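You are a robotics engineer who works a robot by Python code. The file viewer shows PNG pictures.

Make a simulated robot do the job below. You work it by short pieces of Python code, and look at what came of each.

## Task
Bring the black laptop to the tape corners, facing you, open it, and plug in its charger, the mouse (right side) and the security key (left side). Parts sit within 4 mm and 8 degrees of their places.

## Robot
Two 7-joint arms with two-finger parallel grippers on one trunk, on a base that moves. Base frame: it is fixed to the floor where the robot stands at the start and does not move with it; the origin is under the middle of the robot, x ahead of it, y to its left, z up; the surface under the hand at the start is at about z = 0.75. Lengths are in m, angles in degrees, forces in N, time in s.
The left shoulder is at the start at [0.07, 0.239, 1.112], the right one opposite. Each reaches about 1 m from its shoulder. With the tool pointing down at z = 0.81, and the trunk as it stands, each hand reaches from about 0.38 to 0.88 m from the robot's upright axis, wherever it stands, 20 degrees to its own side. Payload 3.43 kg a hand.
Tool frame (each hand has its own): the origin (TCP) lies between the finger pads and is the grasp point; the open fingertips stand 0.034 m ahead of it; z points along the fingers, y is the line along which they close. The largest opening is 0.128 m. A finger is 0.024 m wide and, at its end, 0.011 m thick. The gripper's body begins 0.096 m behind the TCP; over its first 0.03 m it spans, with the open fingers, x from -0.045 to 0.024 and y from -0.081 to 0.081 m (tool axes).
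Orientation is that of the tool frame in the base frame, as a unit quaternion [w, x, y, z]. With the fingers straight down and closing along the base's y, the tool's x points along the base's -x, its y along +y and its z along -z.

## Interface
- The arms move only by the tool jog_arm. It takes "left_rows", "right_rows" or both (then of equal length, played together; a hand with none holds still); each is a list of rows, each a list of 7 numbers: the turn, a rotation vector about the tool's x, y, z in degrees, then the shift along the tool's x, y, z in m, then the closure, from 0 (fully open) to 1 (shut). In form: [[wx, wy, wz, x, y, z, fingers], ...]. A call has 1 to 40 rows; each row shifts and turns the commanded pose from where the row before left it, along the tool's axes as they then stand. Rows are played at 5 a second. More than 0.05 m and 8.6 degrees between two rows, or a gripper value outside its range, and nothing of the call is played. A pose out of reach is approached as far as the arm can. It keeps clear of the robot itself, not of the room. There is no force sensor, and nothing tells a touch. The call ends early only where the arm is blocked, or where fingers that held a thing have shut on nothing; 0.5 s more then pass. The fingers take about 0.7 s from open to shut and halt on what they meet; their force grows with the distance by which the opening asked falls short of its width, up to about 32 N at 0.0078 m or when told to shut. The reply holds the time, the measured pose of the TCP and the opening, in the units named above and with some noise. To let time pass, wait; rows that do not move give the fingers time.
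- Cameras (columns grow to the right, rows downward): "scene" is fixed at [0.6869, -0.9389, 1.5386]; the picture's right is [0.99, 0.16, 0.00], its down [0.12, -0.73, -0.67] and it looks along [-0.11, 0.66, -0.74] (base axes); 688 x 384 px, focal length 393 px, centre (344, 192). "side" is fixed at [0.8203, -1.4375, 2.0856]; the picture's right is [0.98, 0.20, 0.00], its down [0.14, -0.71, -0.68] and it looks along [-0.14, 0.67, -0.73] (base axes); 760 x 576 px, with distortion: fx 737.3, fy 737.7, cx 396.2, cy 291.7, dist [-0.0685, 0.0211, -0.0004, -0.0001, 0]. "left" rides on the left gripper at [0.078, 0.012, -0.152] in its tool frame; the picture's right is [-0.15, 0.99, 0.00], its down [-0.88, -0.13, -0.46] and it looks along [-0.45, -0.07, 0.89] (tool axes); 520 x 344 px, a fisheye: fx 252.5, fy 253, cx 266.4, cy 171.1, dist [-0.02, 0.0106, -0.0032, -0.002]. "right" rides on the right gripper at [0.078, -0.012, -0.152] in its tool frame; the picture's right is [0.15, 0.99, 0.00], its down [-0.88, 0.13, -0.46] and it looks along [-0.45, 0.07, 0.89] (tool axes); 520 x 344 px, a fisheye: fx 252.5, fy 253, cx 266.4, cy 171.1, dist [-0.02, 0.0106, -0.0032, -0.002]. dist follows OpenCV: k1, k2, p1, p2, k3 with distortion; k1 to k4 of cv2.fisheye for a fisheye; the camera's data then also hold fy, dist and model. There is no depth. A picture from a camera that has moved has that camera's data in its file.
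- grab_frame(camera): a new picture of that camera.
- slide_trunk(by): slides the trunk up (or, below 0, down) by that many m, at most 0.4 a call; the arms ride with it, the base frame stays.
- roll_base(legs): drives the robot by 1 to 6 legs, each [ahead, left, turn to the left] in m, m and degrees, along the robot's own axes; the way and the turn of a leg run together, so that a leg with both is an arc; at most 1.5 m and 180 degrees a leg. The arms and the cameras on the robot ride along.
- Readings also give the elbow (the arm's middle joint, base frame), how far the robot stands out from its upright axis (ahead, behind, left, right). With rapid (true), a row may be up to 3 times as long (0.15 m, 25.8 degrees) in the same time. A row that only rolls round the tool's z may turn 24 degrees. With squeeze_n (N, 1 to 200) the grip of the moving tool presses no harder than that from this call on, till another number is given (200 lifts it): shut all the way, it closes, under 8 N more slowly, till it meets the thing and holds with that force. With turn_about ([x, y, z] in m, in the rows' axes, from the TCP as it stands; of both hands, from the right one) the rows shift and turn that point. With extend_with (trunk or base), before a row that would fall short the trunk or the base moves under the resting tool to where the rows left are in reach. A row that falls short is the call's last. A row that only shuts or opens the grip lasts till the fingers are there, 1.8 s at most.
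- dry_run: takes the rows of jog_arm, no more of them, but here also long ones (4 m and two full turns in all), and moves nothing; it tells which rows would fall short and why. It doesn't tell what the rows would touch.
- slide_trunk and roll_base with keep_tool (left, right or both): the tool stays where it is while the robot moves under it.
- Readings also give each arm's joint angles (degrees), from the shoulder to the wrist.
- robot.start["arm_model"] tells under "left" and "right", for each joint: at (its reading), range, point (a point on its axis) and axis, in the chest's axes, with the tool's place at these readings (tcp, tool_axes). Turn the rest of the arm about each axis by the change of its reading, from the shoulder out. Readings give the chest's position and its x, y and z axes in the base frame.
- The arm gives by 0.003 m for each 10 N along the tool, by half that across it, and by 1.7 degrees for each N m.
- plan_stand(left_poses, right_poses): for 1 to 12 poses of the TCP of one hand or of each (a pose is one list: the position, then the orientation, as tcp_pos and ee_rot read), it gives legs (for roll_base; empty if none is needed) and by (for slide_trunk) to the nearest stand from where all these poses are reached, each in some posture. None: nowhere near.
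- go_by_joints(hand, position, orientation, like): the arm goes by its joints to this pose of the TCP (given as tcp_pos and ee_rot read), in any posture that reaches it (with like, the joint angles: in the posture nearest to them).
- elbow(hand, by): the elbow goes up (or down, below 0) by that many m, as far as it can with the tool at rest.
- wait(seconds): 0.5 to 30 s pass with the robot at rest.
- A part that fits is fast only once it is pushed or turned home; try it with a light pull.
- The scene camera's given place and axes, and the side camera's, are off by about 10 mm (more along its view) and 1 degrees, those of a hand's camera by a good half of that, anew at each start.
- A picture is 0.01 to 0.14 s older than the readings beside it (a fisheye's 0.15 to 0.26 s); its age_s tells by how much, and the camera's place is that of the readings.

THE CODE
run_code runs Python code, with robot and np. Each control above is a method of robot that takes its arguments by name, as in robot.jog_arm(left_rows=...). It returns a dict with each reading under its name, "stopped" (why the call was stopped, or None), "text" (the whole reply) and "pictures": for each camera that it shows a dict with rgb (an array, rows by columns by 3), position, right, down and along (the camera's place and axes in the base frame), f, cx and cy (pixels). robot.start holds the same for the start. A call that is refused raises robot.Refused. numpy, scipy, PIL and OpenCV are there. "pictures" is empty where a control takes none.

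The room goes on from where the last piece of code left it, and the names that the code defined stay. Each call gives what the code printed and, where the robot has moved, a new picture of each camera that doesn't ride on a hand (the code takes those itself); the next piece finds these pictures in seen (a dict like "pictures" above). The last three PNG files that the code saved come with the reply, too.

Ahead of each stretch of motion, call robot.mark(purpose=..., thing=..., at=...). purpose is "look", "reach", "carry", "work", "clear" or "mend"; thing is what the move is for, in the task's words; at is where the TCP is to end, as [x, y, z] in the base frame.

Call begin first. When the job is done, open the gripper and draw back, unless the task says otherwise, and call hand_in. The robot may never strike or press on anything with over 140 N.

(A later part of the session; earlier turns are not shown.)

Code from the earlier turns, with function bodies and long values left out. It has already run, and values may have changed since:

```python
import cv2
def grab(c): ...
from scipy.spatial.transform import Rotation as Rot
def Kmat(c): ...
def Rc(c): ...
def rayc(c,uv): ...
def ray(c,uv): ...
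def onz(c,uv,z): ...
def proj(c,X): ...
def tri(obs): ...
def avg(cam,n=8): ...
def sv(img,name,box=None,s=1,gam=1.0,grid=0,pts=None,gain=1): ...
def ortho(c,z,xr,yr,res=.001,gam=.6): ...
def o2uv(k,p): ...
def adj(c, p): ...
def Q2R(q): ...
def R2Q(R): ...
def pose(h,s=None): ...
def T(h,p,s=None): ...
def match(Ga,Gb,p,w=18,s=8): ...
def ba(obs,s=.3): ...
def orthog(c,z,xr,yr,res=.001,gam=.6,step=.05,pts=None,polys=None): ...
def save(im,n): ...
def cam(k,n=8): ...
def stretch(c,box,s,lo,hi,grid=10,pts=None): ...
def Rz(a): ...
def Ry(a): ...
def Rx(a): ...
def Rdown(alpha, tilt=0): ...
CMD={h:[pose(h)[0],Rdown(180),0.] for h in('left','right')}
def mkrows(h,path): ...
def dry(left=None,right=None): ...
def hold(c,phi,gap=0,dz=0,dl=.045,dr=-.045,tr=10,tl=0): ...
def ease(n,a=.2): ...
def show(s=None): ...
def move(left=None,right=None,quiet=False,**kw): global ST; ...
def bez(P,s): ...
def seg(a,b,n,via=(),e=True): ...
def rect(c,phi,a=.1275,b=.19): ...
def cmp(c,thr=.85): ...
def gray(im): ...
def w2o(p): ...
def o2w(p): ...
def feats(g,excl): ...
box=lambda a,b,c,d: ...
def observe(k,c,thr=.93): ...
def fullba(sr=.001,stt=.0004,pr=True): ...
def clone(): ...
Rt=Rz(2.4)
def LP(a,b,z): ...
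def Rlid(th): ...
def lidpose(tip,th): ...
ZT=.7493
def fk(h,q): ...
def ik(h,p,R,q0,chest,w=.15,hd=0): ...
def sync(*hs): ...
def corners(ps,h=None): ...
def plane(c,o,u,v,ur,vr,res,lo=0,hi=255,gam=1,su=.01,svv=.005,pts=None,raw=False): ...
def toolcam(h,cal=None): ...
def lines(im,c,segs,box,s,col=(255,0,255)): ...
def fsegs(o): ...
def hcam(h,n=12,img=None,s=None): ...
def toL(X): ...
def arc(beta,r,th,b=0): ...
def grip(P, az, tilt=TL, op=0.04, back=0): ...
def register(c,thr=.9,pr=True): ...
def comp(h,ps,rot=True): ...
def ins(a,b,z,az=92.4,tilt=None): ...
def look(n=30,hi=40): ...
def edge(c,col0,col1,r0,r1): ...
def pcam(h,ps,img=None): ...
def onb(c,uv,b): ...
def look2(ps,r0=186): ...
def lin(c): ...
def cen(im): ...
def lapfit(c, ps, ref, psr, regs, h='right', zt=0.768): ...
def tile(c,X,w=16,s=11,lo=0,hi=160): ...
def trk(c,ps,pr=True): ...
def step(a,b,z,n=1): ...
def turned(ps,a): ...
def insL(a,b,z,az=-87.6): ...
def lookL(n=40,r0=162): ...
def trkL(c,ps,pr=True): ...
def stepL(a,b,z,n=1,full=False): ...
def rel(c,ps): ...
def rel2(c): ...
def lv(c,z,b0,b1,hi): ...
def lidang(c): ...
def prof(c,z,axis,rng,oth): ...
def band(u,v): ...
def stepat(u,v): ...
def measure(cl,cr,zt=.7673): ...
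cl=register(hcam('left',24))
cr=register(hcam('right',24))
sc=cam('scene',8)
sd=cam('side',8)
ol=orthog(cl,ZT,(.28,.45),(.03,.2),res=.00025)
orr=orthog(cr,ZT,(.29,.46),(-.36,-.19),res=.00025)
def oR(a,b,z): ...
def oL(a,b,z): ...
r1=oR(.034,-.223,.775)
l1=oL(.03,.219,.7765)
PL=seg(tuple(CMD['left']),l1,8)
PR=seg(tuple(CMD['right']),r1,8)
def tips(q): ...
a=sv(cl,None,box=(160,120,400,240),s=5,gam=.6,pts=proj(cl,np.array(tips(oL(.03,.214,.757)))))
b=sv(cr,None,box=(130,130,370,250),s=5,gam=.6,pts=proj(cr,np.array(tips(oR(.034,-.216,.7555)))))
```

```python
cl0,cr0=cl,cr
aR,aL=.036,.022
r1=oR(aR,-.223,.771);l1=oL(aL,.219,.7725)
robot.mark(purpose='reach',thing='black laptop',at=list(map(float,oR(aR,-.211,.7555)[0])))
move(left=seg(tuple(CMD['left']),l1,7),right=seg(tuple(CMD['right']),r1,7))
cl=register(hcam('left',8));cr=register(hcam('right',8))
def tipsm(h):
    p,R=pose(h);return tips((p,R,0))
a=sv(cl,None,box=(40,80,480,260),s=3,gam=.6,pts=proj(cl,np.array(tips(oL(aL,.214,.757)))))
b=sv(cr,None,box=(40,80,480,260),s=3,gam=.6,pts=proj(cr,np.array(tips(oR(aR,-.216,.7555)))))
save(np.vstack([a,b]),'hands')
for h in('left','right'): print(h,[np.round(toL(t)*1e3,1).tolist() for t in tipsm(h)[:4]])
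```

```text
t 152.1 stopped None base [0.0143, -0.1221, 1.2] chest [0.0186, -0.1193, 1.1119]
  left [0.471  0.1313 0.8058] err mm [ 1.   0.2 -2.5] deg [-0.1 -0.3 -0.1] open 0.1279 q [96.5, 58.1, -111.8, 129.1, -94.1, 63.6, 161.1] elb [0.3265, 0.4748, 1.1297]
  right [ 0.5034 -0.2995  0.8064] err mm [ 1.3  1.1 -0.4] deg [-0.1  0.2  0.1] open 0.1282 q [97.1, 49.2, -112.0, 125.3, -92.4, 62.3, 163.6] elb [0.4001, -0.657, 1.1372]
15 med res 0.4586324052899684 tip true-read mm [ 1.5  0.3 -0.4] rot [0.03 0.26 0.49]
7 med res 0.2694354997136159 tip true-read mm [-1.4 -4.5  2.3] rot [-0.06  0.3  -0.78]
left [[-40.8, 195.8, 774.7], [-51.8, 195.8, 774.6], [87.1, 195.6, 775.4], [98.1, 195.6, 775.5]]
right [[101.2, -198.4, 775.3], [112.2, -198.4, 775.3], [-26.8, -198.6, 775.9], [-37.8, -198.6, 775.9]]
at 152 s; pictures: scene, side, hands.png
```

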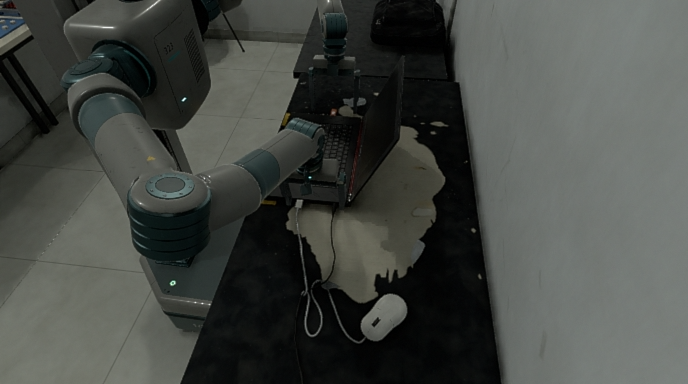

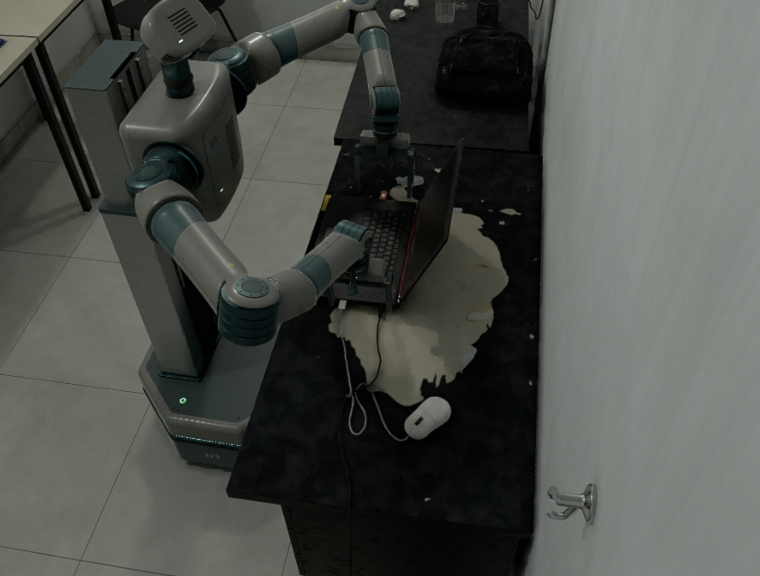

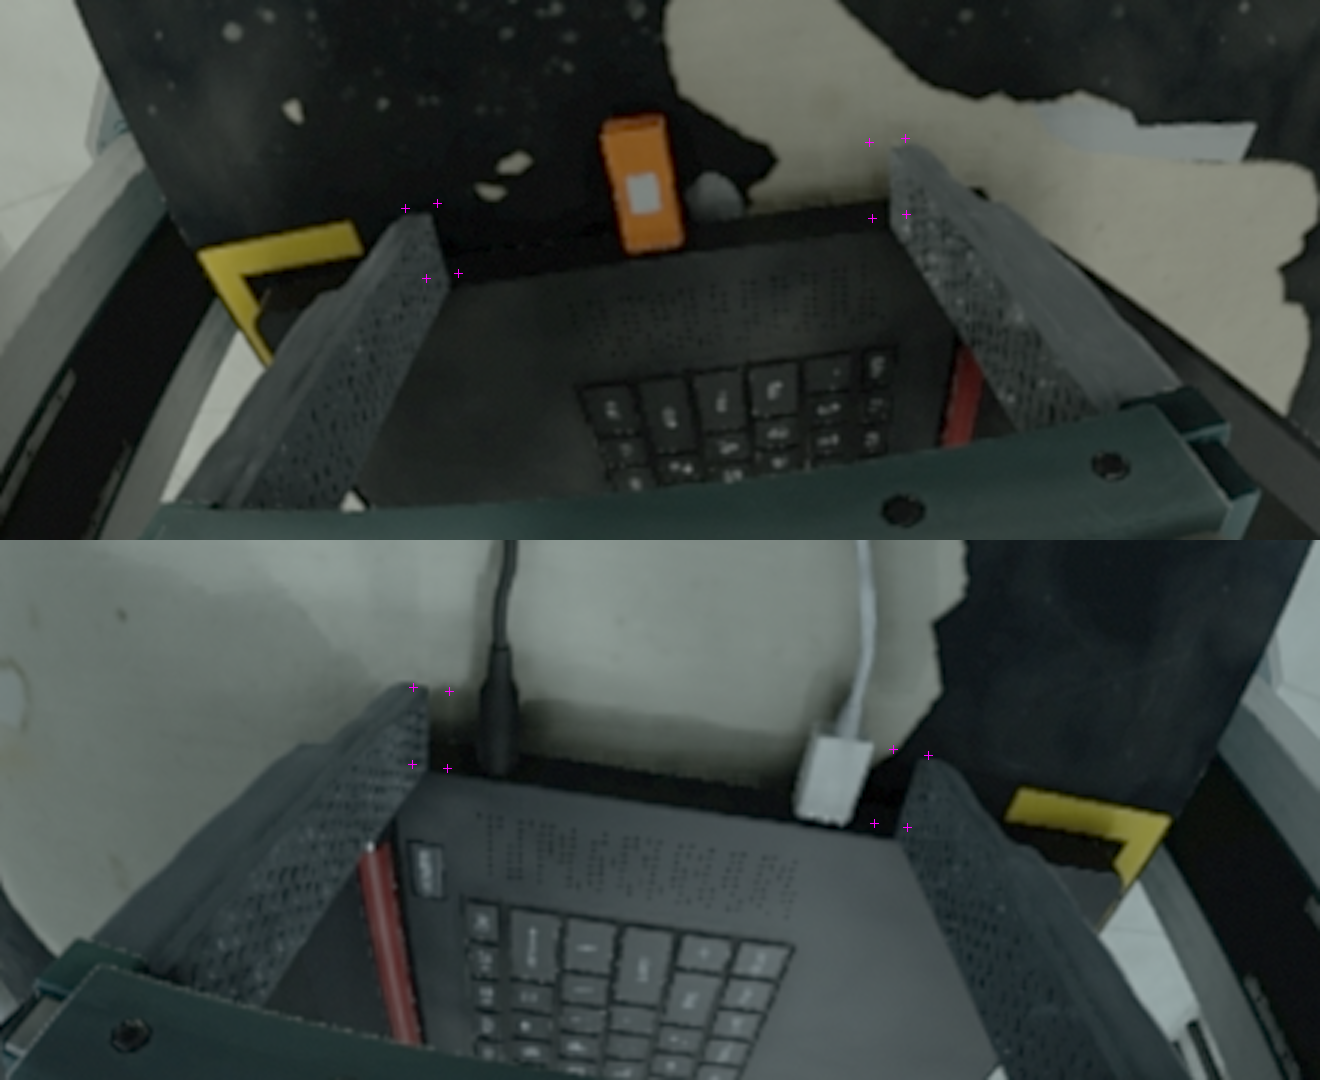

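```python
sc0=cam('scene',16)
r2=oR(aR,-.2103,.7555);l2=oL(aL,.2082,.7575)
move(left=seg(l1,l2,6,via=[oL(aL,.220,.7575)[0]]*2),right=seg(r1,r2,6,via=[oR(aR,-.223,.7555)[0]]*2))
clA=hcam('left',12);crA=hcam('right',12)
a=sv(clA,None,box=(40,80,480,260),s=3,gam=.6)
b=sv(crA,None,box=(40,80,480,260),s=3,gam=.6)
save(np.vstack([a,b]),'hands')
for h in('left','right'): print(h,[np.round(toL(t)*1e3,1).tolist() for t in tipsm(h)[:4]])
```

```text
t 153.5 stopped None base [0.0143, -0.1221, 1.2] chest [0.0186, -0.1193, 1.1119]
  left [0.4728 0.1271 0.7912] err mm [ 2.3  6.8 -2.1] deg [ 0.8 -0.2 -0. ] open 0.1279 q [94.6, 56.6, -112.1, 128.5, -96.5, 63.4, 162.6] elb [0.3344, 0.4659, 1.1199]
  right [ 0.5015 -0.2936  0.789 ] err mm [-0.1 -5.7 -2.3] deg [-1.1  0.3 -0.1] open 0.1282 q [95.1, 47.5, -112.4, 124.6, -95.1, 62.1, 165.6] elb [0.41, -0.6475, 1.1261]
left [[-39.2, 191.9, 759.9], [-50.2, 191.9, 759.8], [88.8, 191.9, 760.5], [99.8, 191.9, 760.5]]
right [[99.5, -193.1, 757.5], [110.5, -193.1, 757.4], [-28.5, -192.9, 758.3], [-39.5, -192.9, 758.4]]
at 154 s; pictures: scene, side, hands.png
```

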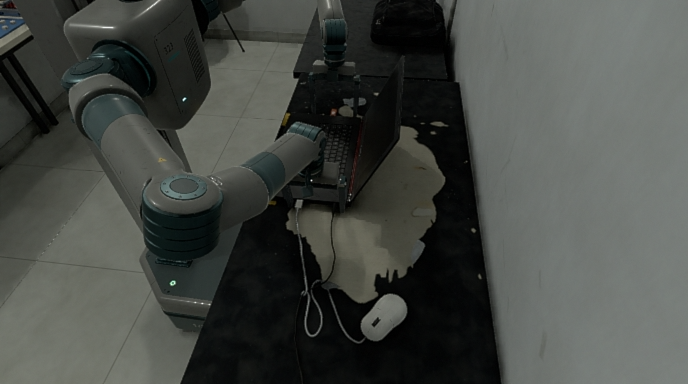

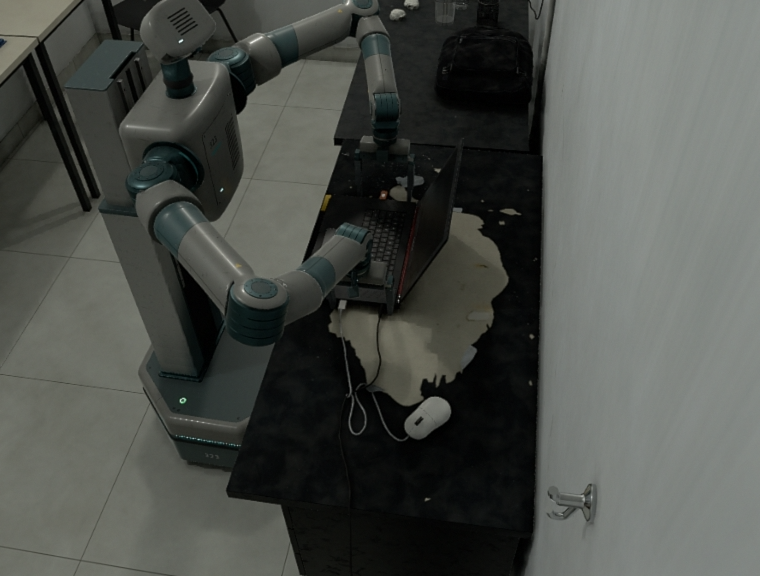

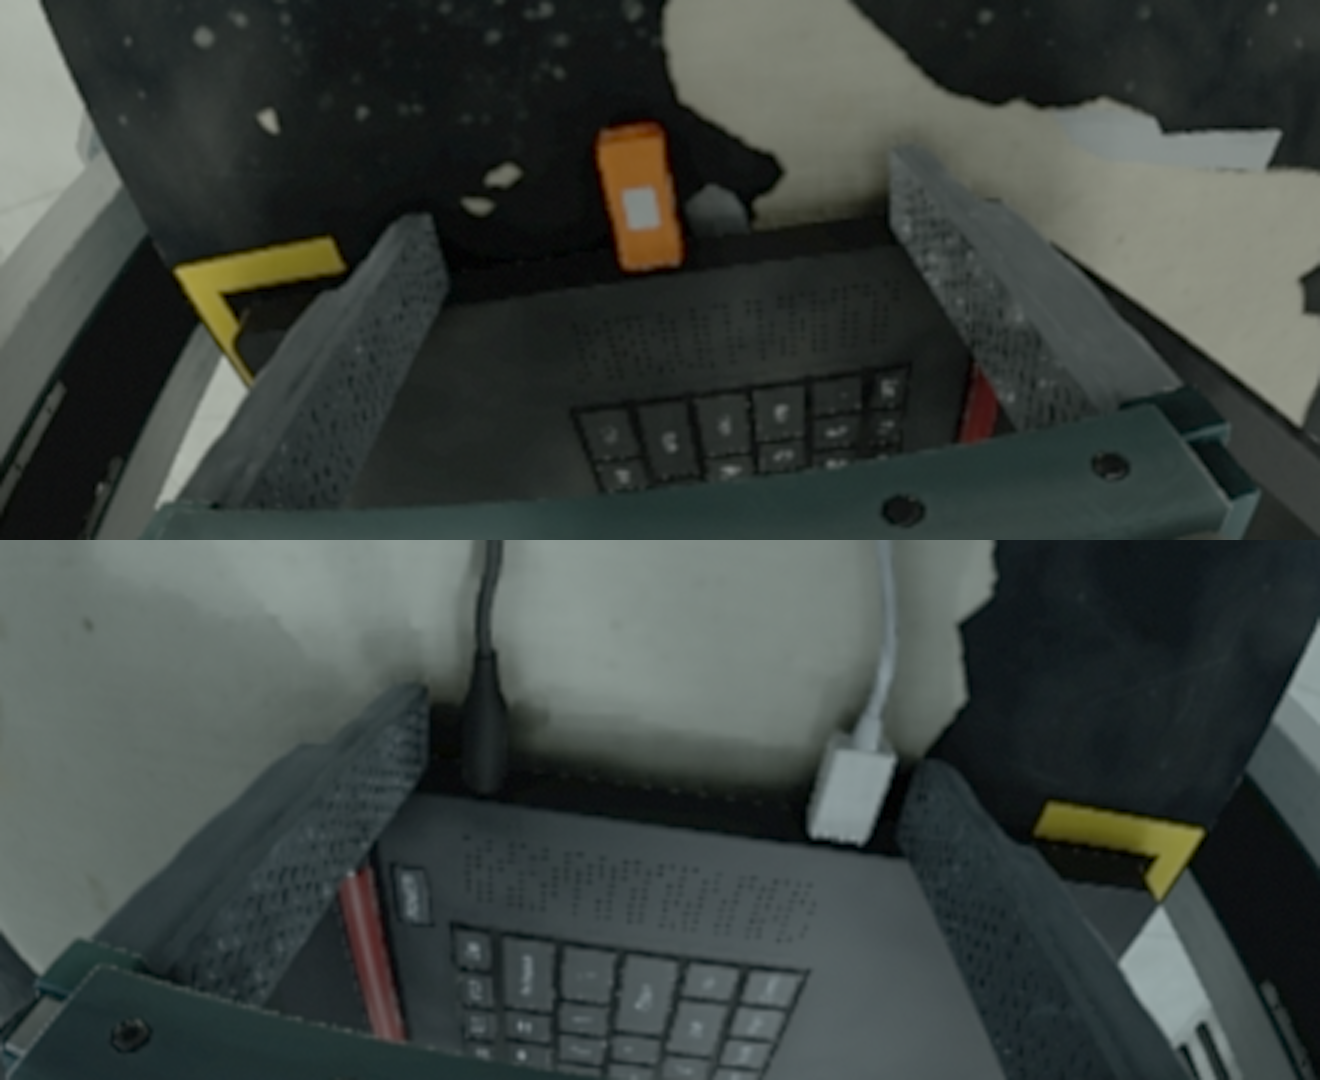

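```python
def pshift(c0,c1,z,ar,br,res=.00025,m=.008):
    i0,_,_=plane(c0,LP(0,0,z),Rt[:,0],Rt[:,1],ar,br,res,raw=True)
    i1,us,vs=plane(c1,LP(0,0,z),Rt[:,0],Rt[:,1],(ar[0]-m,ar[1]+m),(br[0]-m,br[1]+m),res,raw=True)
    i2,_,_=plane(c0,LP(0,0,z),Rt[:,0],Rt[:,1],(ar[0]-m,ar[1]+m),(br[0]-m,br[1]+m),res,raw=True)
    g=lambda i:np.float32(i).mean(2)
    def loc(I):
        r=cv2.matchTemplate(g(I),g(i0),cv2.TM_CCOEFF_NORMED);j,i=np.unravel_index(r.argmax(),r.shape);return np.array([us[i],vs[j]]),r.max()
    p1,s=loc(i1);p0,_=loc(i2)
    return np.round((p1-p0)*1e3,2),round(float(s),3)
def relshift(l0,l1_,r0,r1_):
    kl=pshift(l0,l1_,.7673,(-.005,.07),(.14,.165));tl=pshift(l0,l1_,ZT,(.04,.075),(.2,.25));tl2=pshift(l0,l1_,ZT,(-.03,-.005),(.2,.26))
    kr=pshift(r0,r1_,.7673,(.0,.095),(-.165,-.135));tr=pshift(r0,r1_,ZT,(-.055,-.03),(-.29,-.24));tr2=pshift(r0,r1_,ZT,(-.135,-.085),(-.215,-.195))
    print('L',kl,tl,tl2,'rel',kl[0]-tl[0],kl[0]-tl2[0]);print('R',kr,tr,tr2,'rel',kr[0]-tr[0])
relshift(cl0,clA,cr0,crA)
r3=oR(aR-.004,-.2103+.0013,.7555);l3=oL(aL-.004,.2082+.0013,.7575)
robot.mark(purpose='carry',thing='black laptop',at=list(map(float,r3[0])))
move(left=seg(l2,l3,4),right=seg(r2,r3,4))
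clB=hcam('left',12);crB=hcam('right',12)
relshift(clA,clB,crA,crB)
a=sv(clB,None,box=(40,80,480,260),s=3,gam=.6)
b=sv(crB,None,box=(40,80,480,260),s=3,gam=.6)
save(np.vstack([a,b]),'hands')
for h in('left','right'): print(h,[np.round(toL(t)*1e3,1).tolist() for t in tipsm(h)[:4]])
```

```text
L (array([-2.75,  1.25]), 0.602) (array([0. , 1.5]), 0.992) (array([0.  , 1.25]), 0.951) rel [-2.75 -0.25] [-2.75  0.  ]
R (array([ 1.25, -2.5 ]), 0.803) (array([1.75, 0.25]), 0.988) (array([-0.5, -0.5]), 0.983) rel [-0.5  -2.75]
t 154.6 stopped None base [0.0143, -0.1222, 1.2] chest [0.0197, -0.1203, 1.1117]
  left [0.469  0.1257 0.7907] err mm [ 2.6  4.3 -2.6] deg [ 1.1 -0.2 -0.3] open 0.1279 q [94.7, 56.7, -112.1, 129.2, -97.0, 63.8, 163.4] elb [0.3344, 0.4659, 1.1199]
  right [ 0.4979 -0.2937  0.7884] err mm [ 0.4 -6.9 -2.9] deg [-1.7  0.3 -0.1] open 0.1282 q [95.1, 47.2, -112.5, 125.3, -95.7, 62.6, 166.8] elb [0.4082, -0.6443, 1.1293]
L (array([-2.  , -1.25]), 0.937) (array([-2.  , -0.75]), 0.999) (array([-1.75, -0.75]), 0.996) rel [ 0.  -0.5] [-0.25 -0.5 ]
R (array([-1.25,  2.25]), 0.955) (array([-1.5 ,  0.25]), 0.998) (array([-2.25,  0.75]), 0.996) rel [0.25 2.  ]
left [[-43.2, 191.1, 759.3], [-54.2, 191.1, 759.2], [84.8, 190.5, 759.9], [95.8, 190.5, 759.9]]
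right [[95.9, -193.4, 756.7], [106.9, -193.5, 756.6], [-32.1, -193.2, 757.5], [-43.1, -193.2, 757.6]]
at 155 s; pictures: scene, side, hands.png
```

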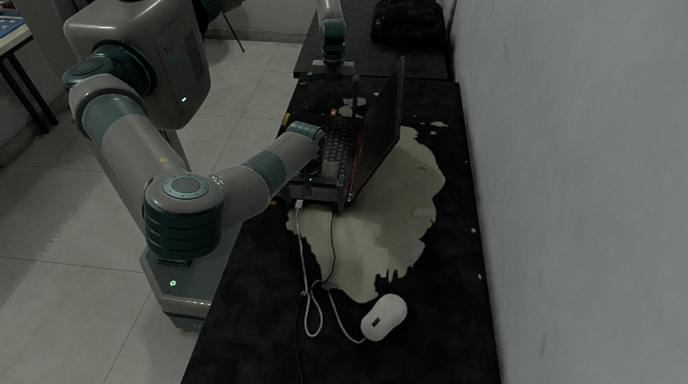

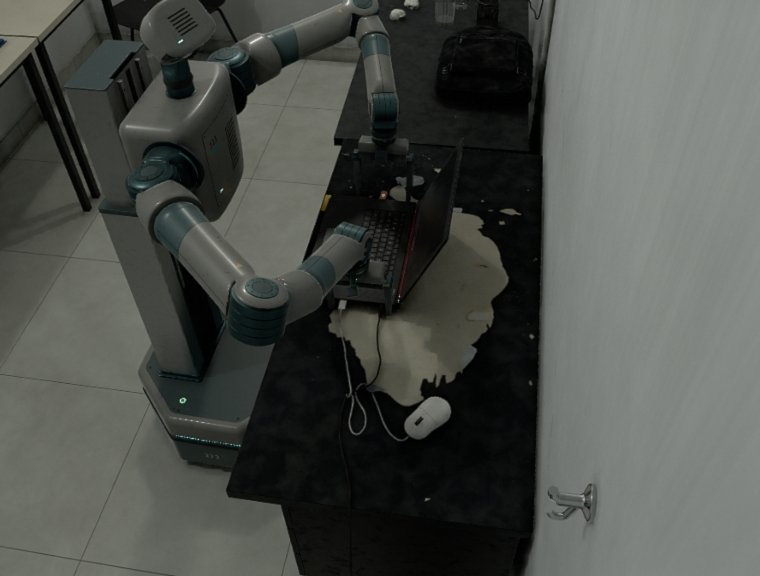

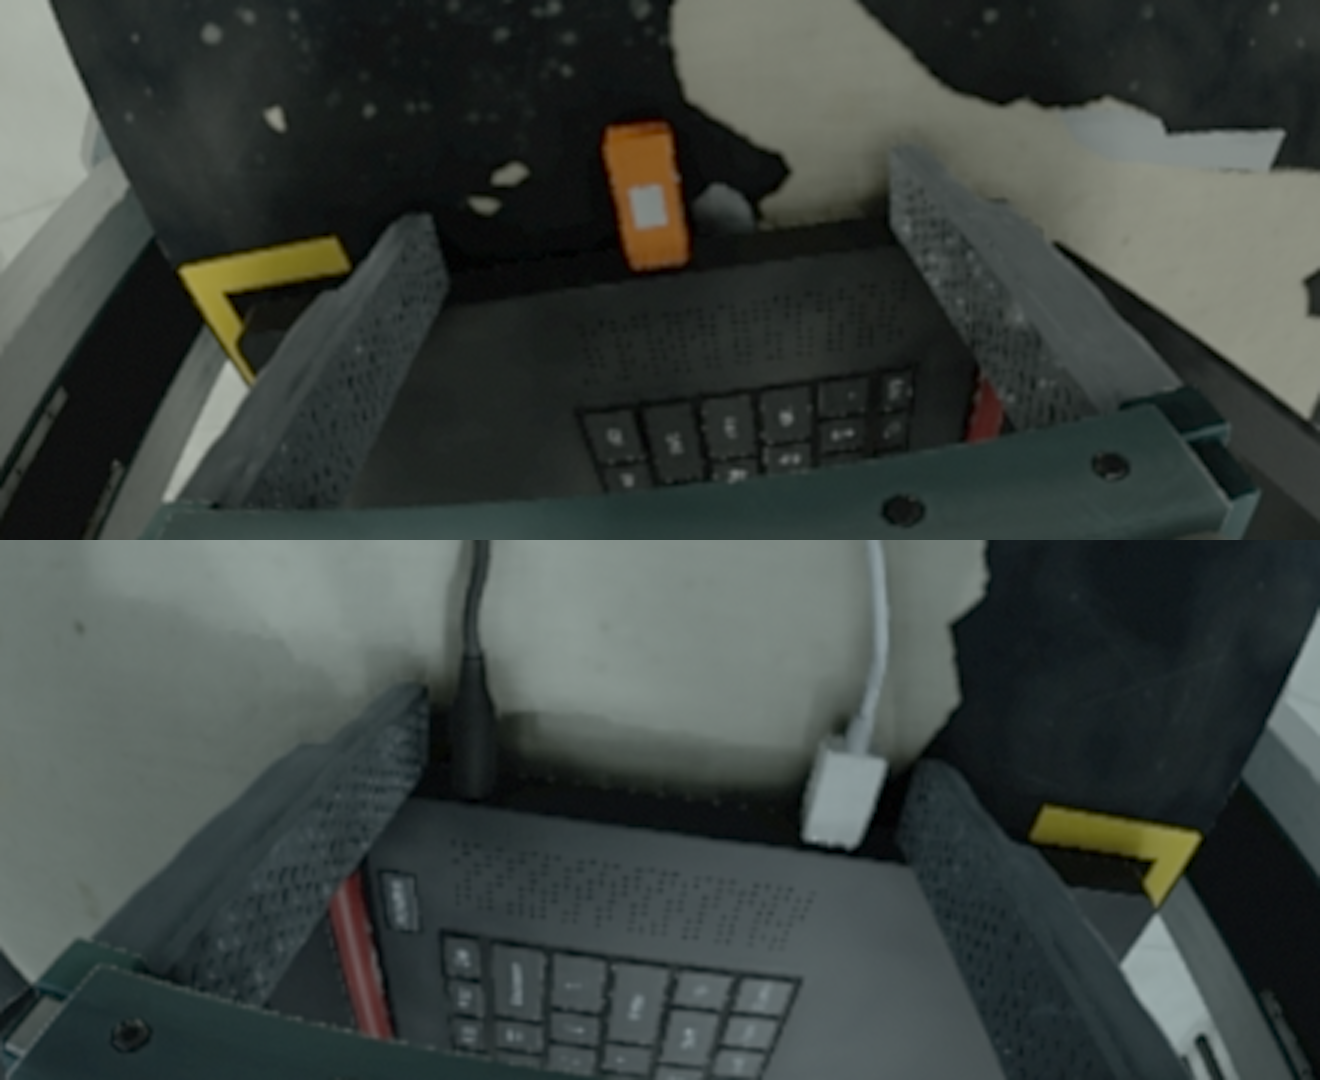

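```python
r4=oR(aR-.004,-.2055,.7568);l4=oL(aL-.004,.2055,.7583)
r5=oR(aR-.0068,-.2050,.7578);l5=oL(aL-.0072,.2060,.7593)
robot.mark(purpose='carry',thing='black laptop',at=list(map(float,r5[0])))
move(left=seg(l3,l4,2)+seg(l4,l5,3),right=seg(r3,r4,2)+seg(r4,r5,3))
clC=hcam('left',12);crC=hcam('right',12)
def relshift(l0,l1_,r0,r1_):
    kl=pshift(l0,l1_,.7673,(-.005,.07),(.14,.165));ky=pshift(l0,l1_,.764,(.004,.032),(.186,.235));tl=pshift(l0,l1_,ZT,(.04,.075),(.2,.25));tl2=pshift(l0,l1_,ZT,(-.03,-.005),(.2,.26))
    kr=pshift(r0,r1_,.7673,(.0,.09),(-.165,-.135));pm=pshift(r0,r1_,.764,(-.024,.002),(-.205,-.182));tr=pshift(r0,r1_,ZT,(-.055,-.03),(-.29,-.24));tr2=pshift(r0,r1_,ZT,(-.135,-.085),(-.215,-.195))
    print('L kb',kl,'key',ky,'desk',tl,tl2,'rel',ky[0]-tl[0],ky[0]-tl2[0]);print('R kb',kr,'plug',pm,'desk',tr,tr2,'rel',pm[0]-tr[0])
relshift(clA,clB,crA,crB)
relshift(clA,clC,crA,crC)
a=sv(clC,None,box=(40,80,480,260),s=3,gam=.6)
b=sv(crC,None,box=(40,80,480,260),s=3,gam=.6)
save(np.vstack([a,b]),'hands')
for h in('left','right'): print(h,[np.round(toL(t)*1e3,1).tolist() for t in tipsm(h)[:4]])
```

```text
t 156.0 stopped None base [0.0143, -0.1221, 1.2] chest [0.0198, -0.1205, 1.1117]
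  left [0.467  0.1252 0.7926] err mm [ 3.6  7.4 -2.5] deg [ 1.6 -0.2 -0.3] open 0.1279 q [94.8, 56.6, -112.0, 129.9, -97.3, 64.4, 164.1] elb [0.3334, 0.4666, 1.1214]
  right [ 0.4959 -0.2907  0.7914] err mm [ 1.3 -7.8 -2.2] deg [-2.4  0.2 -0.2] open 0.1282 q [95.4, 46.8, -112.4, 125.8, -95.8, 63.6, 167.8] elb [0.4112, -0.6404, 1.1275]
L kb (array([-2.  , -1.25]), 0.937) key (array([-1.75, -0.5 ]), 0.993) desk (array([-2.  , -0.75]), 0.999) (array([-1.75, -0.75]), 0.996) rel [0.25 0.25] [0.   0.25]
R kb (array([-1.25,  2.25]), 0.954) plug (array([-1.75,  0.75]), 0.99) desk (array([-1.5 ,  0.25]), 0.998) (array([-2.25,  0.75]), 0.996) rel [-0.25  0.5 ]
L kb (array([-1.25, -2.25]), 0.929) key (array([-1., -1.]), 0.99) desk (array([-1. , -1.5]), 0.998) (array([-1.  , -1.25]), 0.996) rel [0.  0.5] [0.   0.25]
R kb (array([0.5 , 5.75]), 0.936) plug (array([-0.75,  4.25]), 0.993) desk (array([-0.5 ,  3.25]), 0.995) (array([-3.,  4.]), 0.996) rel [-0.25  1.  ]
left [[-45.2, 190.9, 761.0], [-56.2, 191.0, 760.9], [82.8, 190.4, 761.7], [93.8, 190.3, 761.7]]
right [[94.1, -190.9, 759.5], [105.1, -190.9, 759.5], [-33.9, -190.5, 760.2], [-44.9, -190.4, 760.3]]
at 156 s; pictures: scene, side, hands.png
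```

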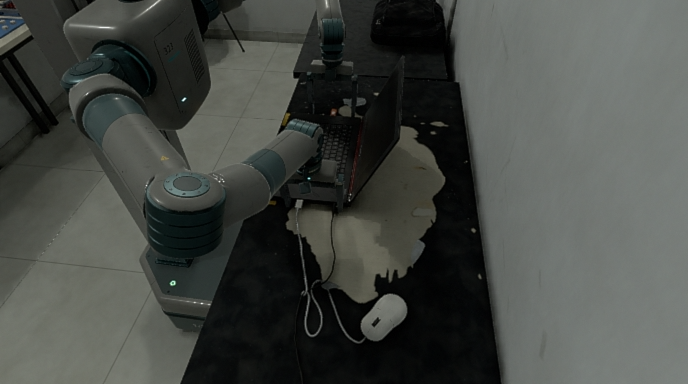

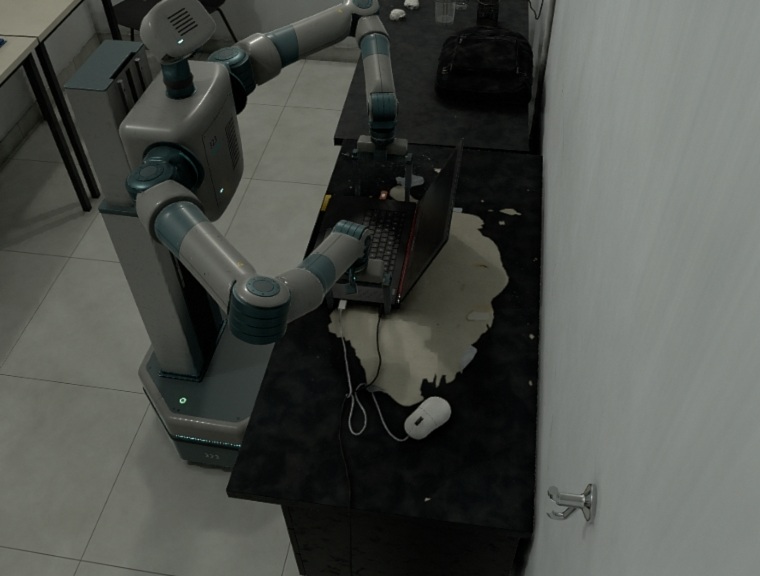

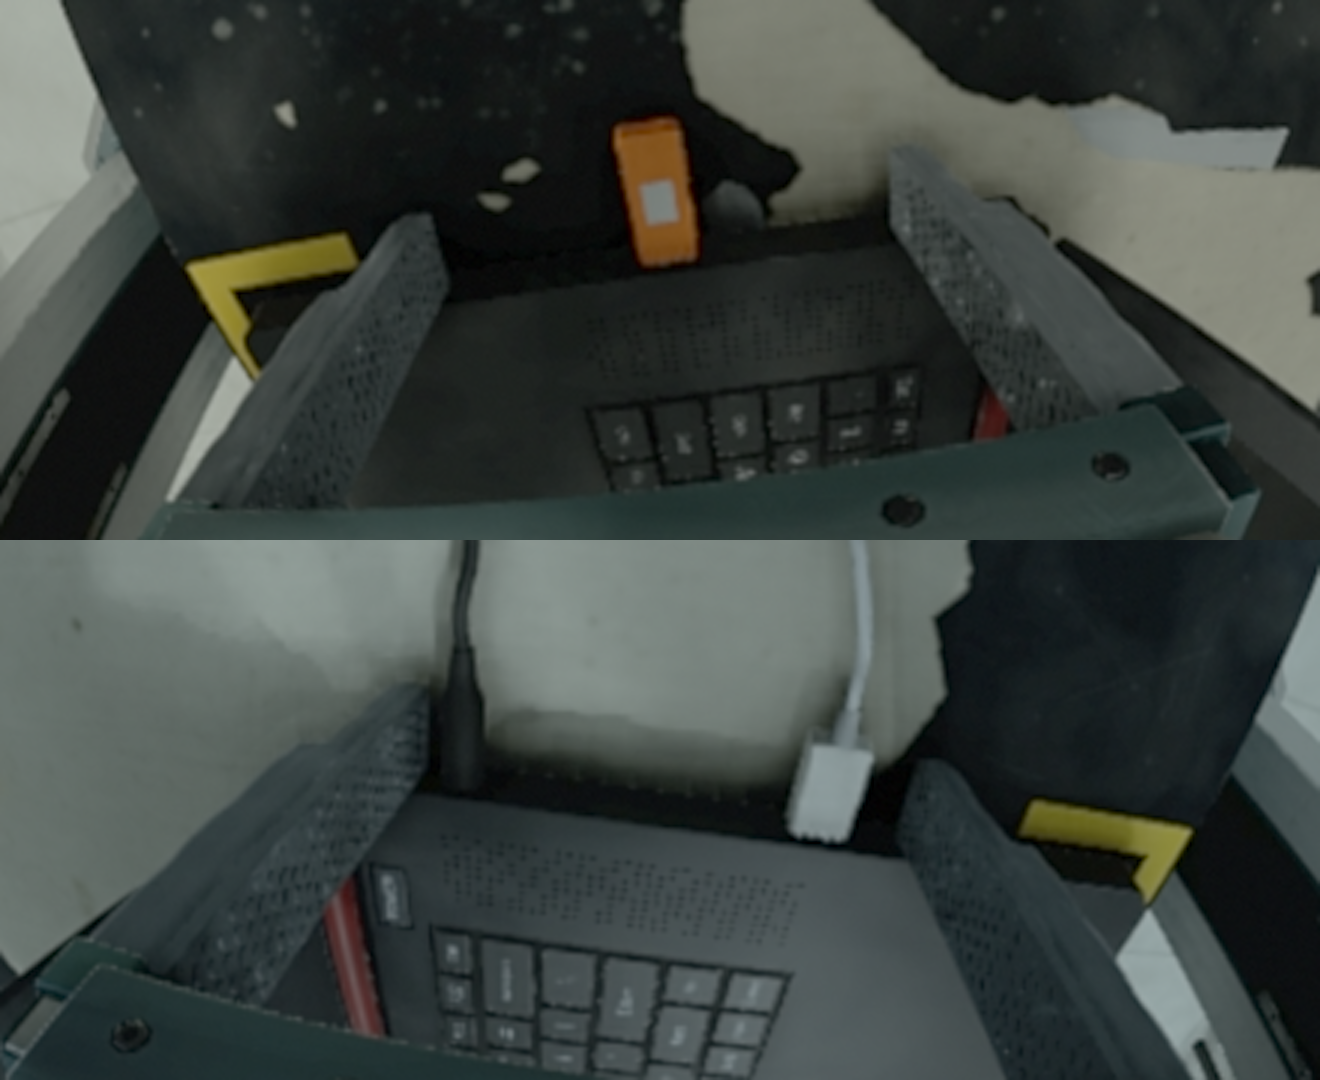

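```python
for h in('left','right'): print(h,[j['range'] for j in robot.start['arm_model'][h]['joints']] if 'joints' in robot.start['arm_model'][h] else robot.start['arm_model'][h])
ims=[]
for c,b in((sc,-.1916),(sd,-.1916),(cr0,-.1916),(register(clC),.1904)):
    im,us,vs=plane(c,LP(0,b,0),Rt[:,0],np.array([0,0,1.]),(.06,.2),(.74,.84),.0002,raw=True)
    im=np.ascontiguousarray((255*np.clip(np.float32(im)/140,0,1)**.55).astype(np.uint8))
    if vs[0]<vs[-1]: im=np.ascontiguousarray(im[::-1]);vs=vs[::-1]
    for A in np.arange(.07,.2,.01):
        x=int(np.argmin(abs(us-A)));cv2.putText(im,'%d'%round(A*1e3),(x-10,12),0,.35,(0,255,255))
        for Z in np.arange(.75,.84,.01): cv2.circle(im,(x,int(np.argmin(abs(vs-Z)))),1,(0,255,255),-1)
    for Z in np.arange(.75,.84,.01): cv2.putText(im,'%d'%round(Z*1e3),(2,int(np.argmin(abs(vs-Z)))+4),0,.35,(0,255,255))
    ims.append(im)
save(np.vstack([np.hstack(ims[:2]),np.hstack(ims[2:])]),'prof')
```

```text
left {'at': [99.68, 11.01, -71.65, 97.97, -77.33, 108.3, -89.45], 'range': [[-66.0, 170.0], [-23.0, 147.0], [-147.0, 147.0], [2.0, 144.0], [-164.0, 164.0], [-115.0, 115.0], [-172.0, 172.0]], 'point': [[0.0662, 0.1653, 0.0003], [0.0662, 0.2414, 0.0002], [0.1905, 0.266, 0.0218], [0.4845, 0.2929, 0.0833], [0.5152, 0.1927, 0.1244], [0.5127, -0.0244, 0.1968], [0.5131, -0.0246, 0.1418]], 'axis': [[0.0, -1.0, 0.0018], [-0.1715, 0.0017, 0.9852], [-0.9671, -0.1912, -0.168], [0.222, -0.3106, -0.9242], [0.0107, 0.9486, -0.3163], [0.9999, -0.0093, 0.006], [-0.006, 0.0025, 1.0]], 'slides': [False, False, False, False, False, False, False], 'tcp': [0.5142, -0.025, -0.0392], 'tool_axes': [[-1.0, -0.0002, -0.006], [-0.0002, 1.0, -0.0025], [0.006, -0.0025, -1.0]]}
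right {'at': [57.17, 75.48, -27.39, 140.81, -70.47, 115.09, -114.69], 'range': [[-66.0, 170.0], [-23.0, 147.0], [-147.0, 147.0], [2.0, 144.0], [-164.0, 164.0], [-115.0, 115.0], [-172.0, 172.0]], 'point': [[0.0662, -0.1613, 0.0009], [0.0662, -0.2375, 0.001], [0.0933, -0.3619, -0.0161], [0.1845, -0.6485, -0.0396], [0.2509, -0.5768, 0.0162], [0.3369, -0.3882, 0.1132], [0.3373, -0.3883, 0.0582]], 'axis': [[0.0, -1.0, 0.0018], [-0.5392, -0.0015, -0.8422], [0.2111, -0.9683, -0.1334], [-0.4758, -0.221, 0.8513], [0.3759, 0.824, 0.424], [-0.9085, 0.4178, -0.0066], [0.0059, -0.0028, -1.0]], 'slides': [False, False, False, False, False, False, False], 'tcp': [0.3383, -0.3889, -0.1228], 'tool_axes': [[-1.0, 0.0001, -0.0059], [0.0001, 1.0, -0.0028], [0.0059, -0.0028, -1.0]]}
13 med res 0.40844417345267914 tip true-read mm [ 1.3 -0.1  0.6] rot [ 0.05  0.23 -0.06]
at 156 s; pictures: prof.png
```

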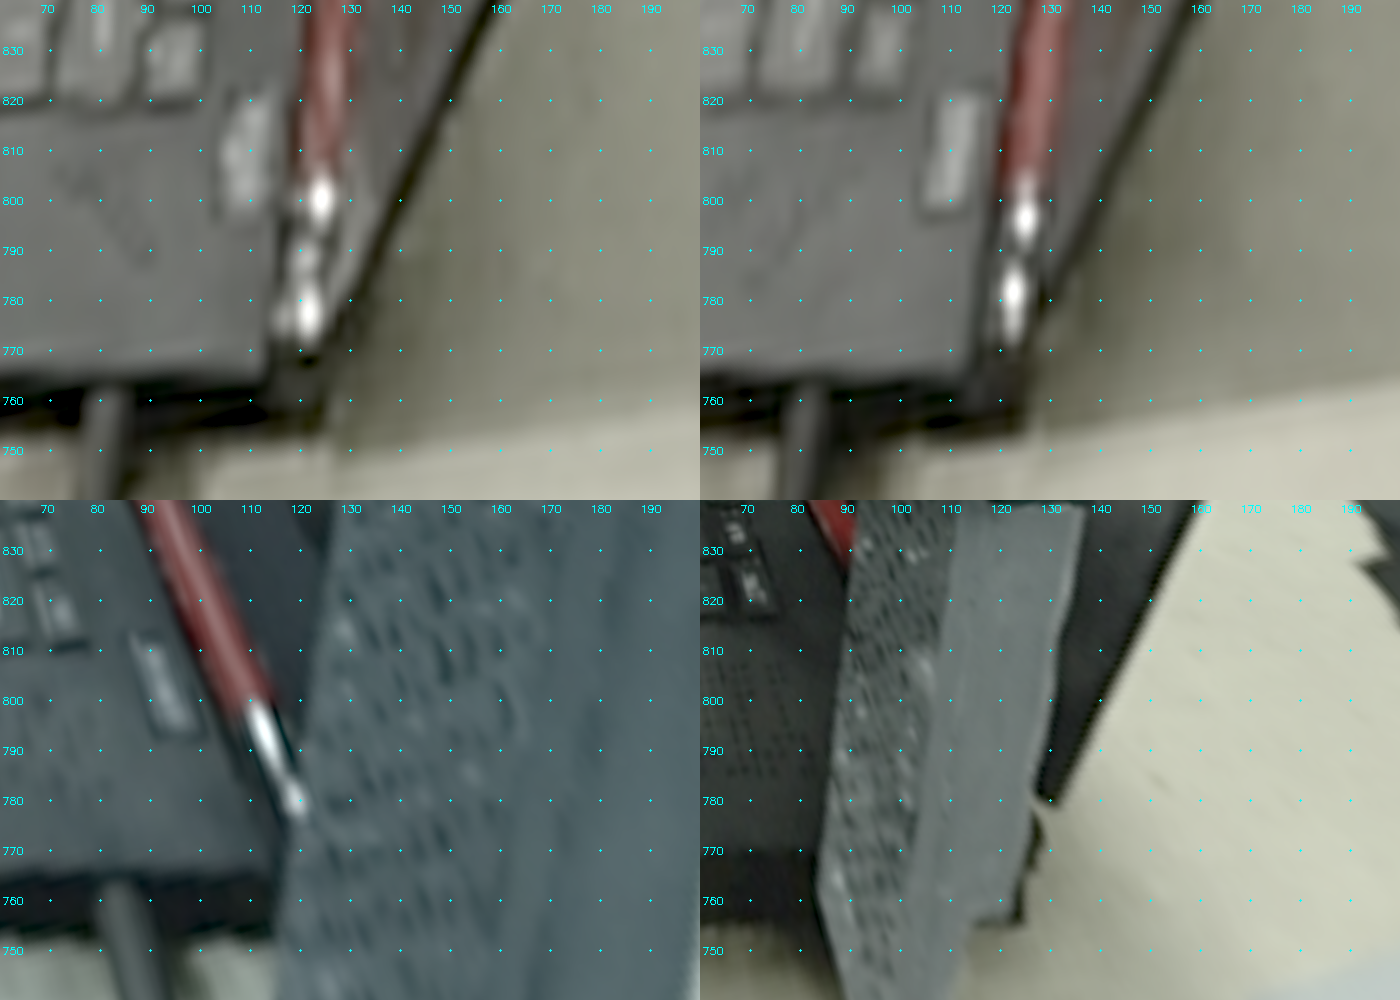

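```python
Rb=lambda be:Rot.from_rotvec(Rt[:,1]*np.deg2rad(be)).as_matrix()
def rear(h,a,b,z,th=30,be=28,roll=0,cl_=1.):
    # (a,b,z): inner front corner of the shut fingertips
    R=Rb(be)@Rdown(-87.6 if h=='right' else 92.4,-th)@Rz(roll)
    sy=1 if h=='right' else -1
    return (LP(a,b,z)-R@np.array([-.012,sy*.011,.034]),R,cl_)
def fpts(q):
    p,R,c=q;g=.064*(1-c)
    return np.array([toL(p+R@[x,sy*(g+t),z]) for x in(-.012,.012) for sy in(-1,1) for z,T in((.034,.011),(.02,.013),(0,.016),(-.015,.018),(-.05,.018),(-.096,.018)) for t in(0,T)])
def plan(h):
    s=1 if h=='left' else -1;o=oL if h=='left' else oR;a0=(aL-.0055) if h=='left' else aR-.004
    z0=.7598 if h=='left' else .7583
    q0=tuple(CMD[h]);q1=o(a0,s*.216,z0);q2=o(a0+.002,s*.226,.772);q3=o(a0+.008,s*.230,.79)
    qe=rear(h,.140,s*.176,.7785)
    qm=rear(h,.146,s*.204,.7815)
    P=seg(q0,q1,2,e=False)+[q2,q3]
    P+=seg(q3,qm,8,via=[qm[0]+[-.02,s*.006,.025]],e=False)
    P+=seg(qm,qe,3,via=[rear(h,.147,s*.182,.7785)[0]])
    return P
PL,PR=plan('left'),plan('right')
for h,P in(('left',PL),('right',PR)):
    print(h)
    for q in P:
        X=fpts(q);ins_=X[np.abs(X[:,1])<.196]
        lid=(ins_[:,0]-(.132+np.maximum(ins_[:,2]-.7785,-.012)*np.tan(np.deg2rad(26)))).min()*1e3 if len(ins_) else None
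        print('  zmin %.1f  |b|min %.1f a %.1f..%.1f cl %.2f lid gap'%(X[:,2].min()*1e3,np.abs(X[:,1]).min()*1e3,X[:,0].min()*1e3,X[:,0].max()*1e3,q[2]),lid)
r=dry(PL,PR)
```

```text
left
  zmin 759.5  |b|min 187.5 a -66.4..97.7 cl 0.00 lid gap -205.76172650279568
  zmin 759.8  |b|min 192.5 a -65.5..98.5 cl 0.00 lid gap -192.49217042382944
  zmin 772.0  |b|min 202.5 a -63.5..100.5 cl 0.00 lid gap None
  zmin 790.0  |b|min 206.5 a -57.5..106.5 cl 0.00 lid gap None
  zmin 784.6  |b|min 207.7 a -19.8..133.1 cl 0.12 lid gap None
  zmin 779.7  |b|min 208.5 a 14.9..156.2 cl 0.25 lid gap None
  zmin 775.2  |b|min 209.0 a 45.2..175.8 cl 0.38 lid gap None
  zmin 771.3  |b|min 209.1 a 70.9..192.1 cl 0.50 lid gap None
  zmin 767.9  |b|min 208.7 a 93.3..205.0 cl 0.62 lid gap None
  zmin 765.0  |b|min 207.7 a 112.4..214.7 cl 0.75 lid gap None
  zmin 762.6  |b|min 206.2 a 128.1..221.1 cl 0.88 lid gap None
  zmin 760.6  |b|min 204.0 a 140.4..224.5 cl 1.00 lid gap None
  zmin 758.9  |b|min 191.1 a 140.1..224.2 cl 1.00 lid gap 13.12746765968989
  zmin 757.9  |b|min 181.8 a 138.1..222.2 cl 1.00 lid gap 9.862131510879447
  zmin 757.6  |b|min 176.0 a 134.4..218.5 cl 1.00 lid gap 3.5837010415954995
right
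  zmin 758.0  |b|min 187.0 a -51.4..112.6 cl 0.00 lid gap -190.08012761994692
  zmin 758.3  |b|min 192.5 a -50.0..114.0 cl 0.00 lid gap -176.26057154098064
  zmin 772.0  |b|min 202.5 a -48.0..116.0 cl 0.00 lid gap None
  zmin 790.0  |b|min 206.5 a -42.0..122.0 cl 0.00 lid gap None
  zmin 784.6  |b|min 207.3 a -8.0..144.9 cl 0.12 lid gap None
  zmin 779.7  |b|min 207.9 a 23.5..164.7 cl 0.25 lid gap None
  zmin 775.2  |b|min 208.2 a 51.0..181.7 cl 0.38 lid gap None
  zmin 771.3  |b|min 208.2 a 74.5..195.7 cl 0.50 lid gap None
  zmin 767.9  |b|min 207.9 a 95.3..207.0 cl 0.62 lid gap None
  zmin 765.0  |b|min 207.1 a 113.2..215.5 cl 0.75 lid gap None
  zmin 762.6  |b|min 205.8 a 128.3..221.3 cl 0.88 lid gap None
  zmin 760.6  |b|min 204.0 a 140.4..224.5 cl 1.00 lid gap None
  zmin 758.9  |b|min 191.1 a 140.1..224.2 cl 1.00 lid gap 13.127467659689918
  zmin 757.9  |b|min 181.8 a 138.1..222.2 cl 1.00 lid gap 9.862131510879612
  zmin 757.6  |b|min 176.0 a 134.4..218.5 cl 1.00 lid gap 3.5837010415956105
every row is in reach
at 156 s; pictures: scene, side
```

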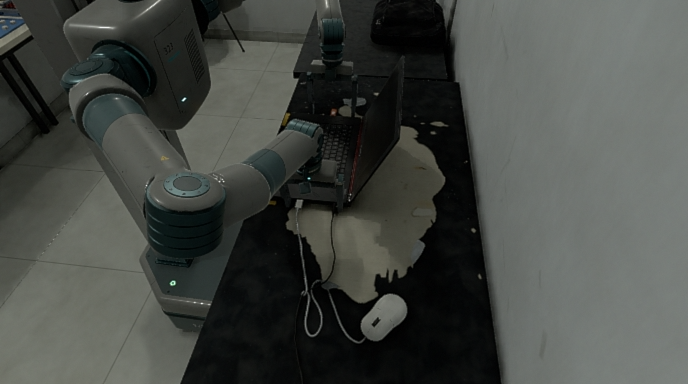

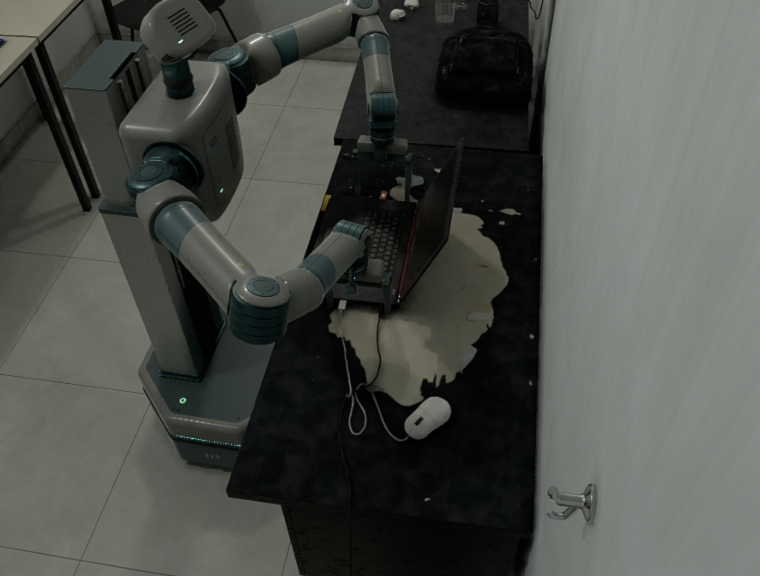

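```python
for P in(PL,PR):
    for i,q in enumerate(P): P[i]=(q[0],q[1],float(min(1,q[2]*1.4)))
robot.mark(purpose='mend',thing='black laptop',at=list(map(float,PR[-1][0])))
move(left=PL,right=PR)
clD=hcam('left',16);crD=hcam('right',16);scD=cam('scene',24);sdD=cam('side',24)
a=sv(clD,None,s=2,gam=.6);b=sv(crD,None,s=2,gam=.6)
save(np.vstack([a,b]),'hands')
def corner(h):
    p,R=pose(h);return np.round(toL(p+R@[-.012,(1 if h=='right' else -1)*.011,.034])*1e3,1)
print(corner('left'),corner('right'))
```

```text
t 159.5 stopped None base [0.0143, -0.1221, 1.2] chest [0.0199, -0.12, 1.1107]
  left [0.6101 0.1273 0.7931] err mm [ 1.   1.4 -0.9] deg [-0.1 -0.1 -0.2] open 0.0002 q [84.6, 42.7, -102.3, 76.0, -49.4, 79.9, 122.5] elb [0.4096, 0.3958, 1.0751]
  right [ 0.6264 -0.2809  0.7929] err mm [ 0.3 -0.4 -1.1] deg [-0.3  0.2  0.1] open 0.0 q [84.3, 36.7, -101.4, 75.5, -50.0, 78.9, 126.1] elb [0.4591, -0.5812, 1.0713]
[141.  177.4 777.6] [ 140.2 -176.6  777.3]
at 159 s; pictures: scene, side, hands.png
```

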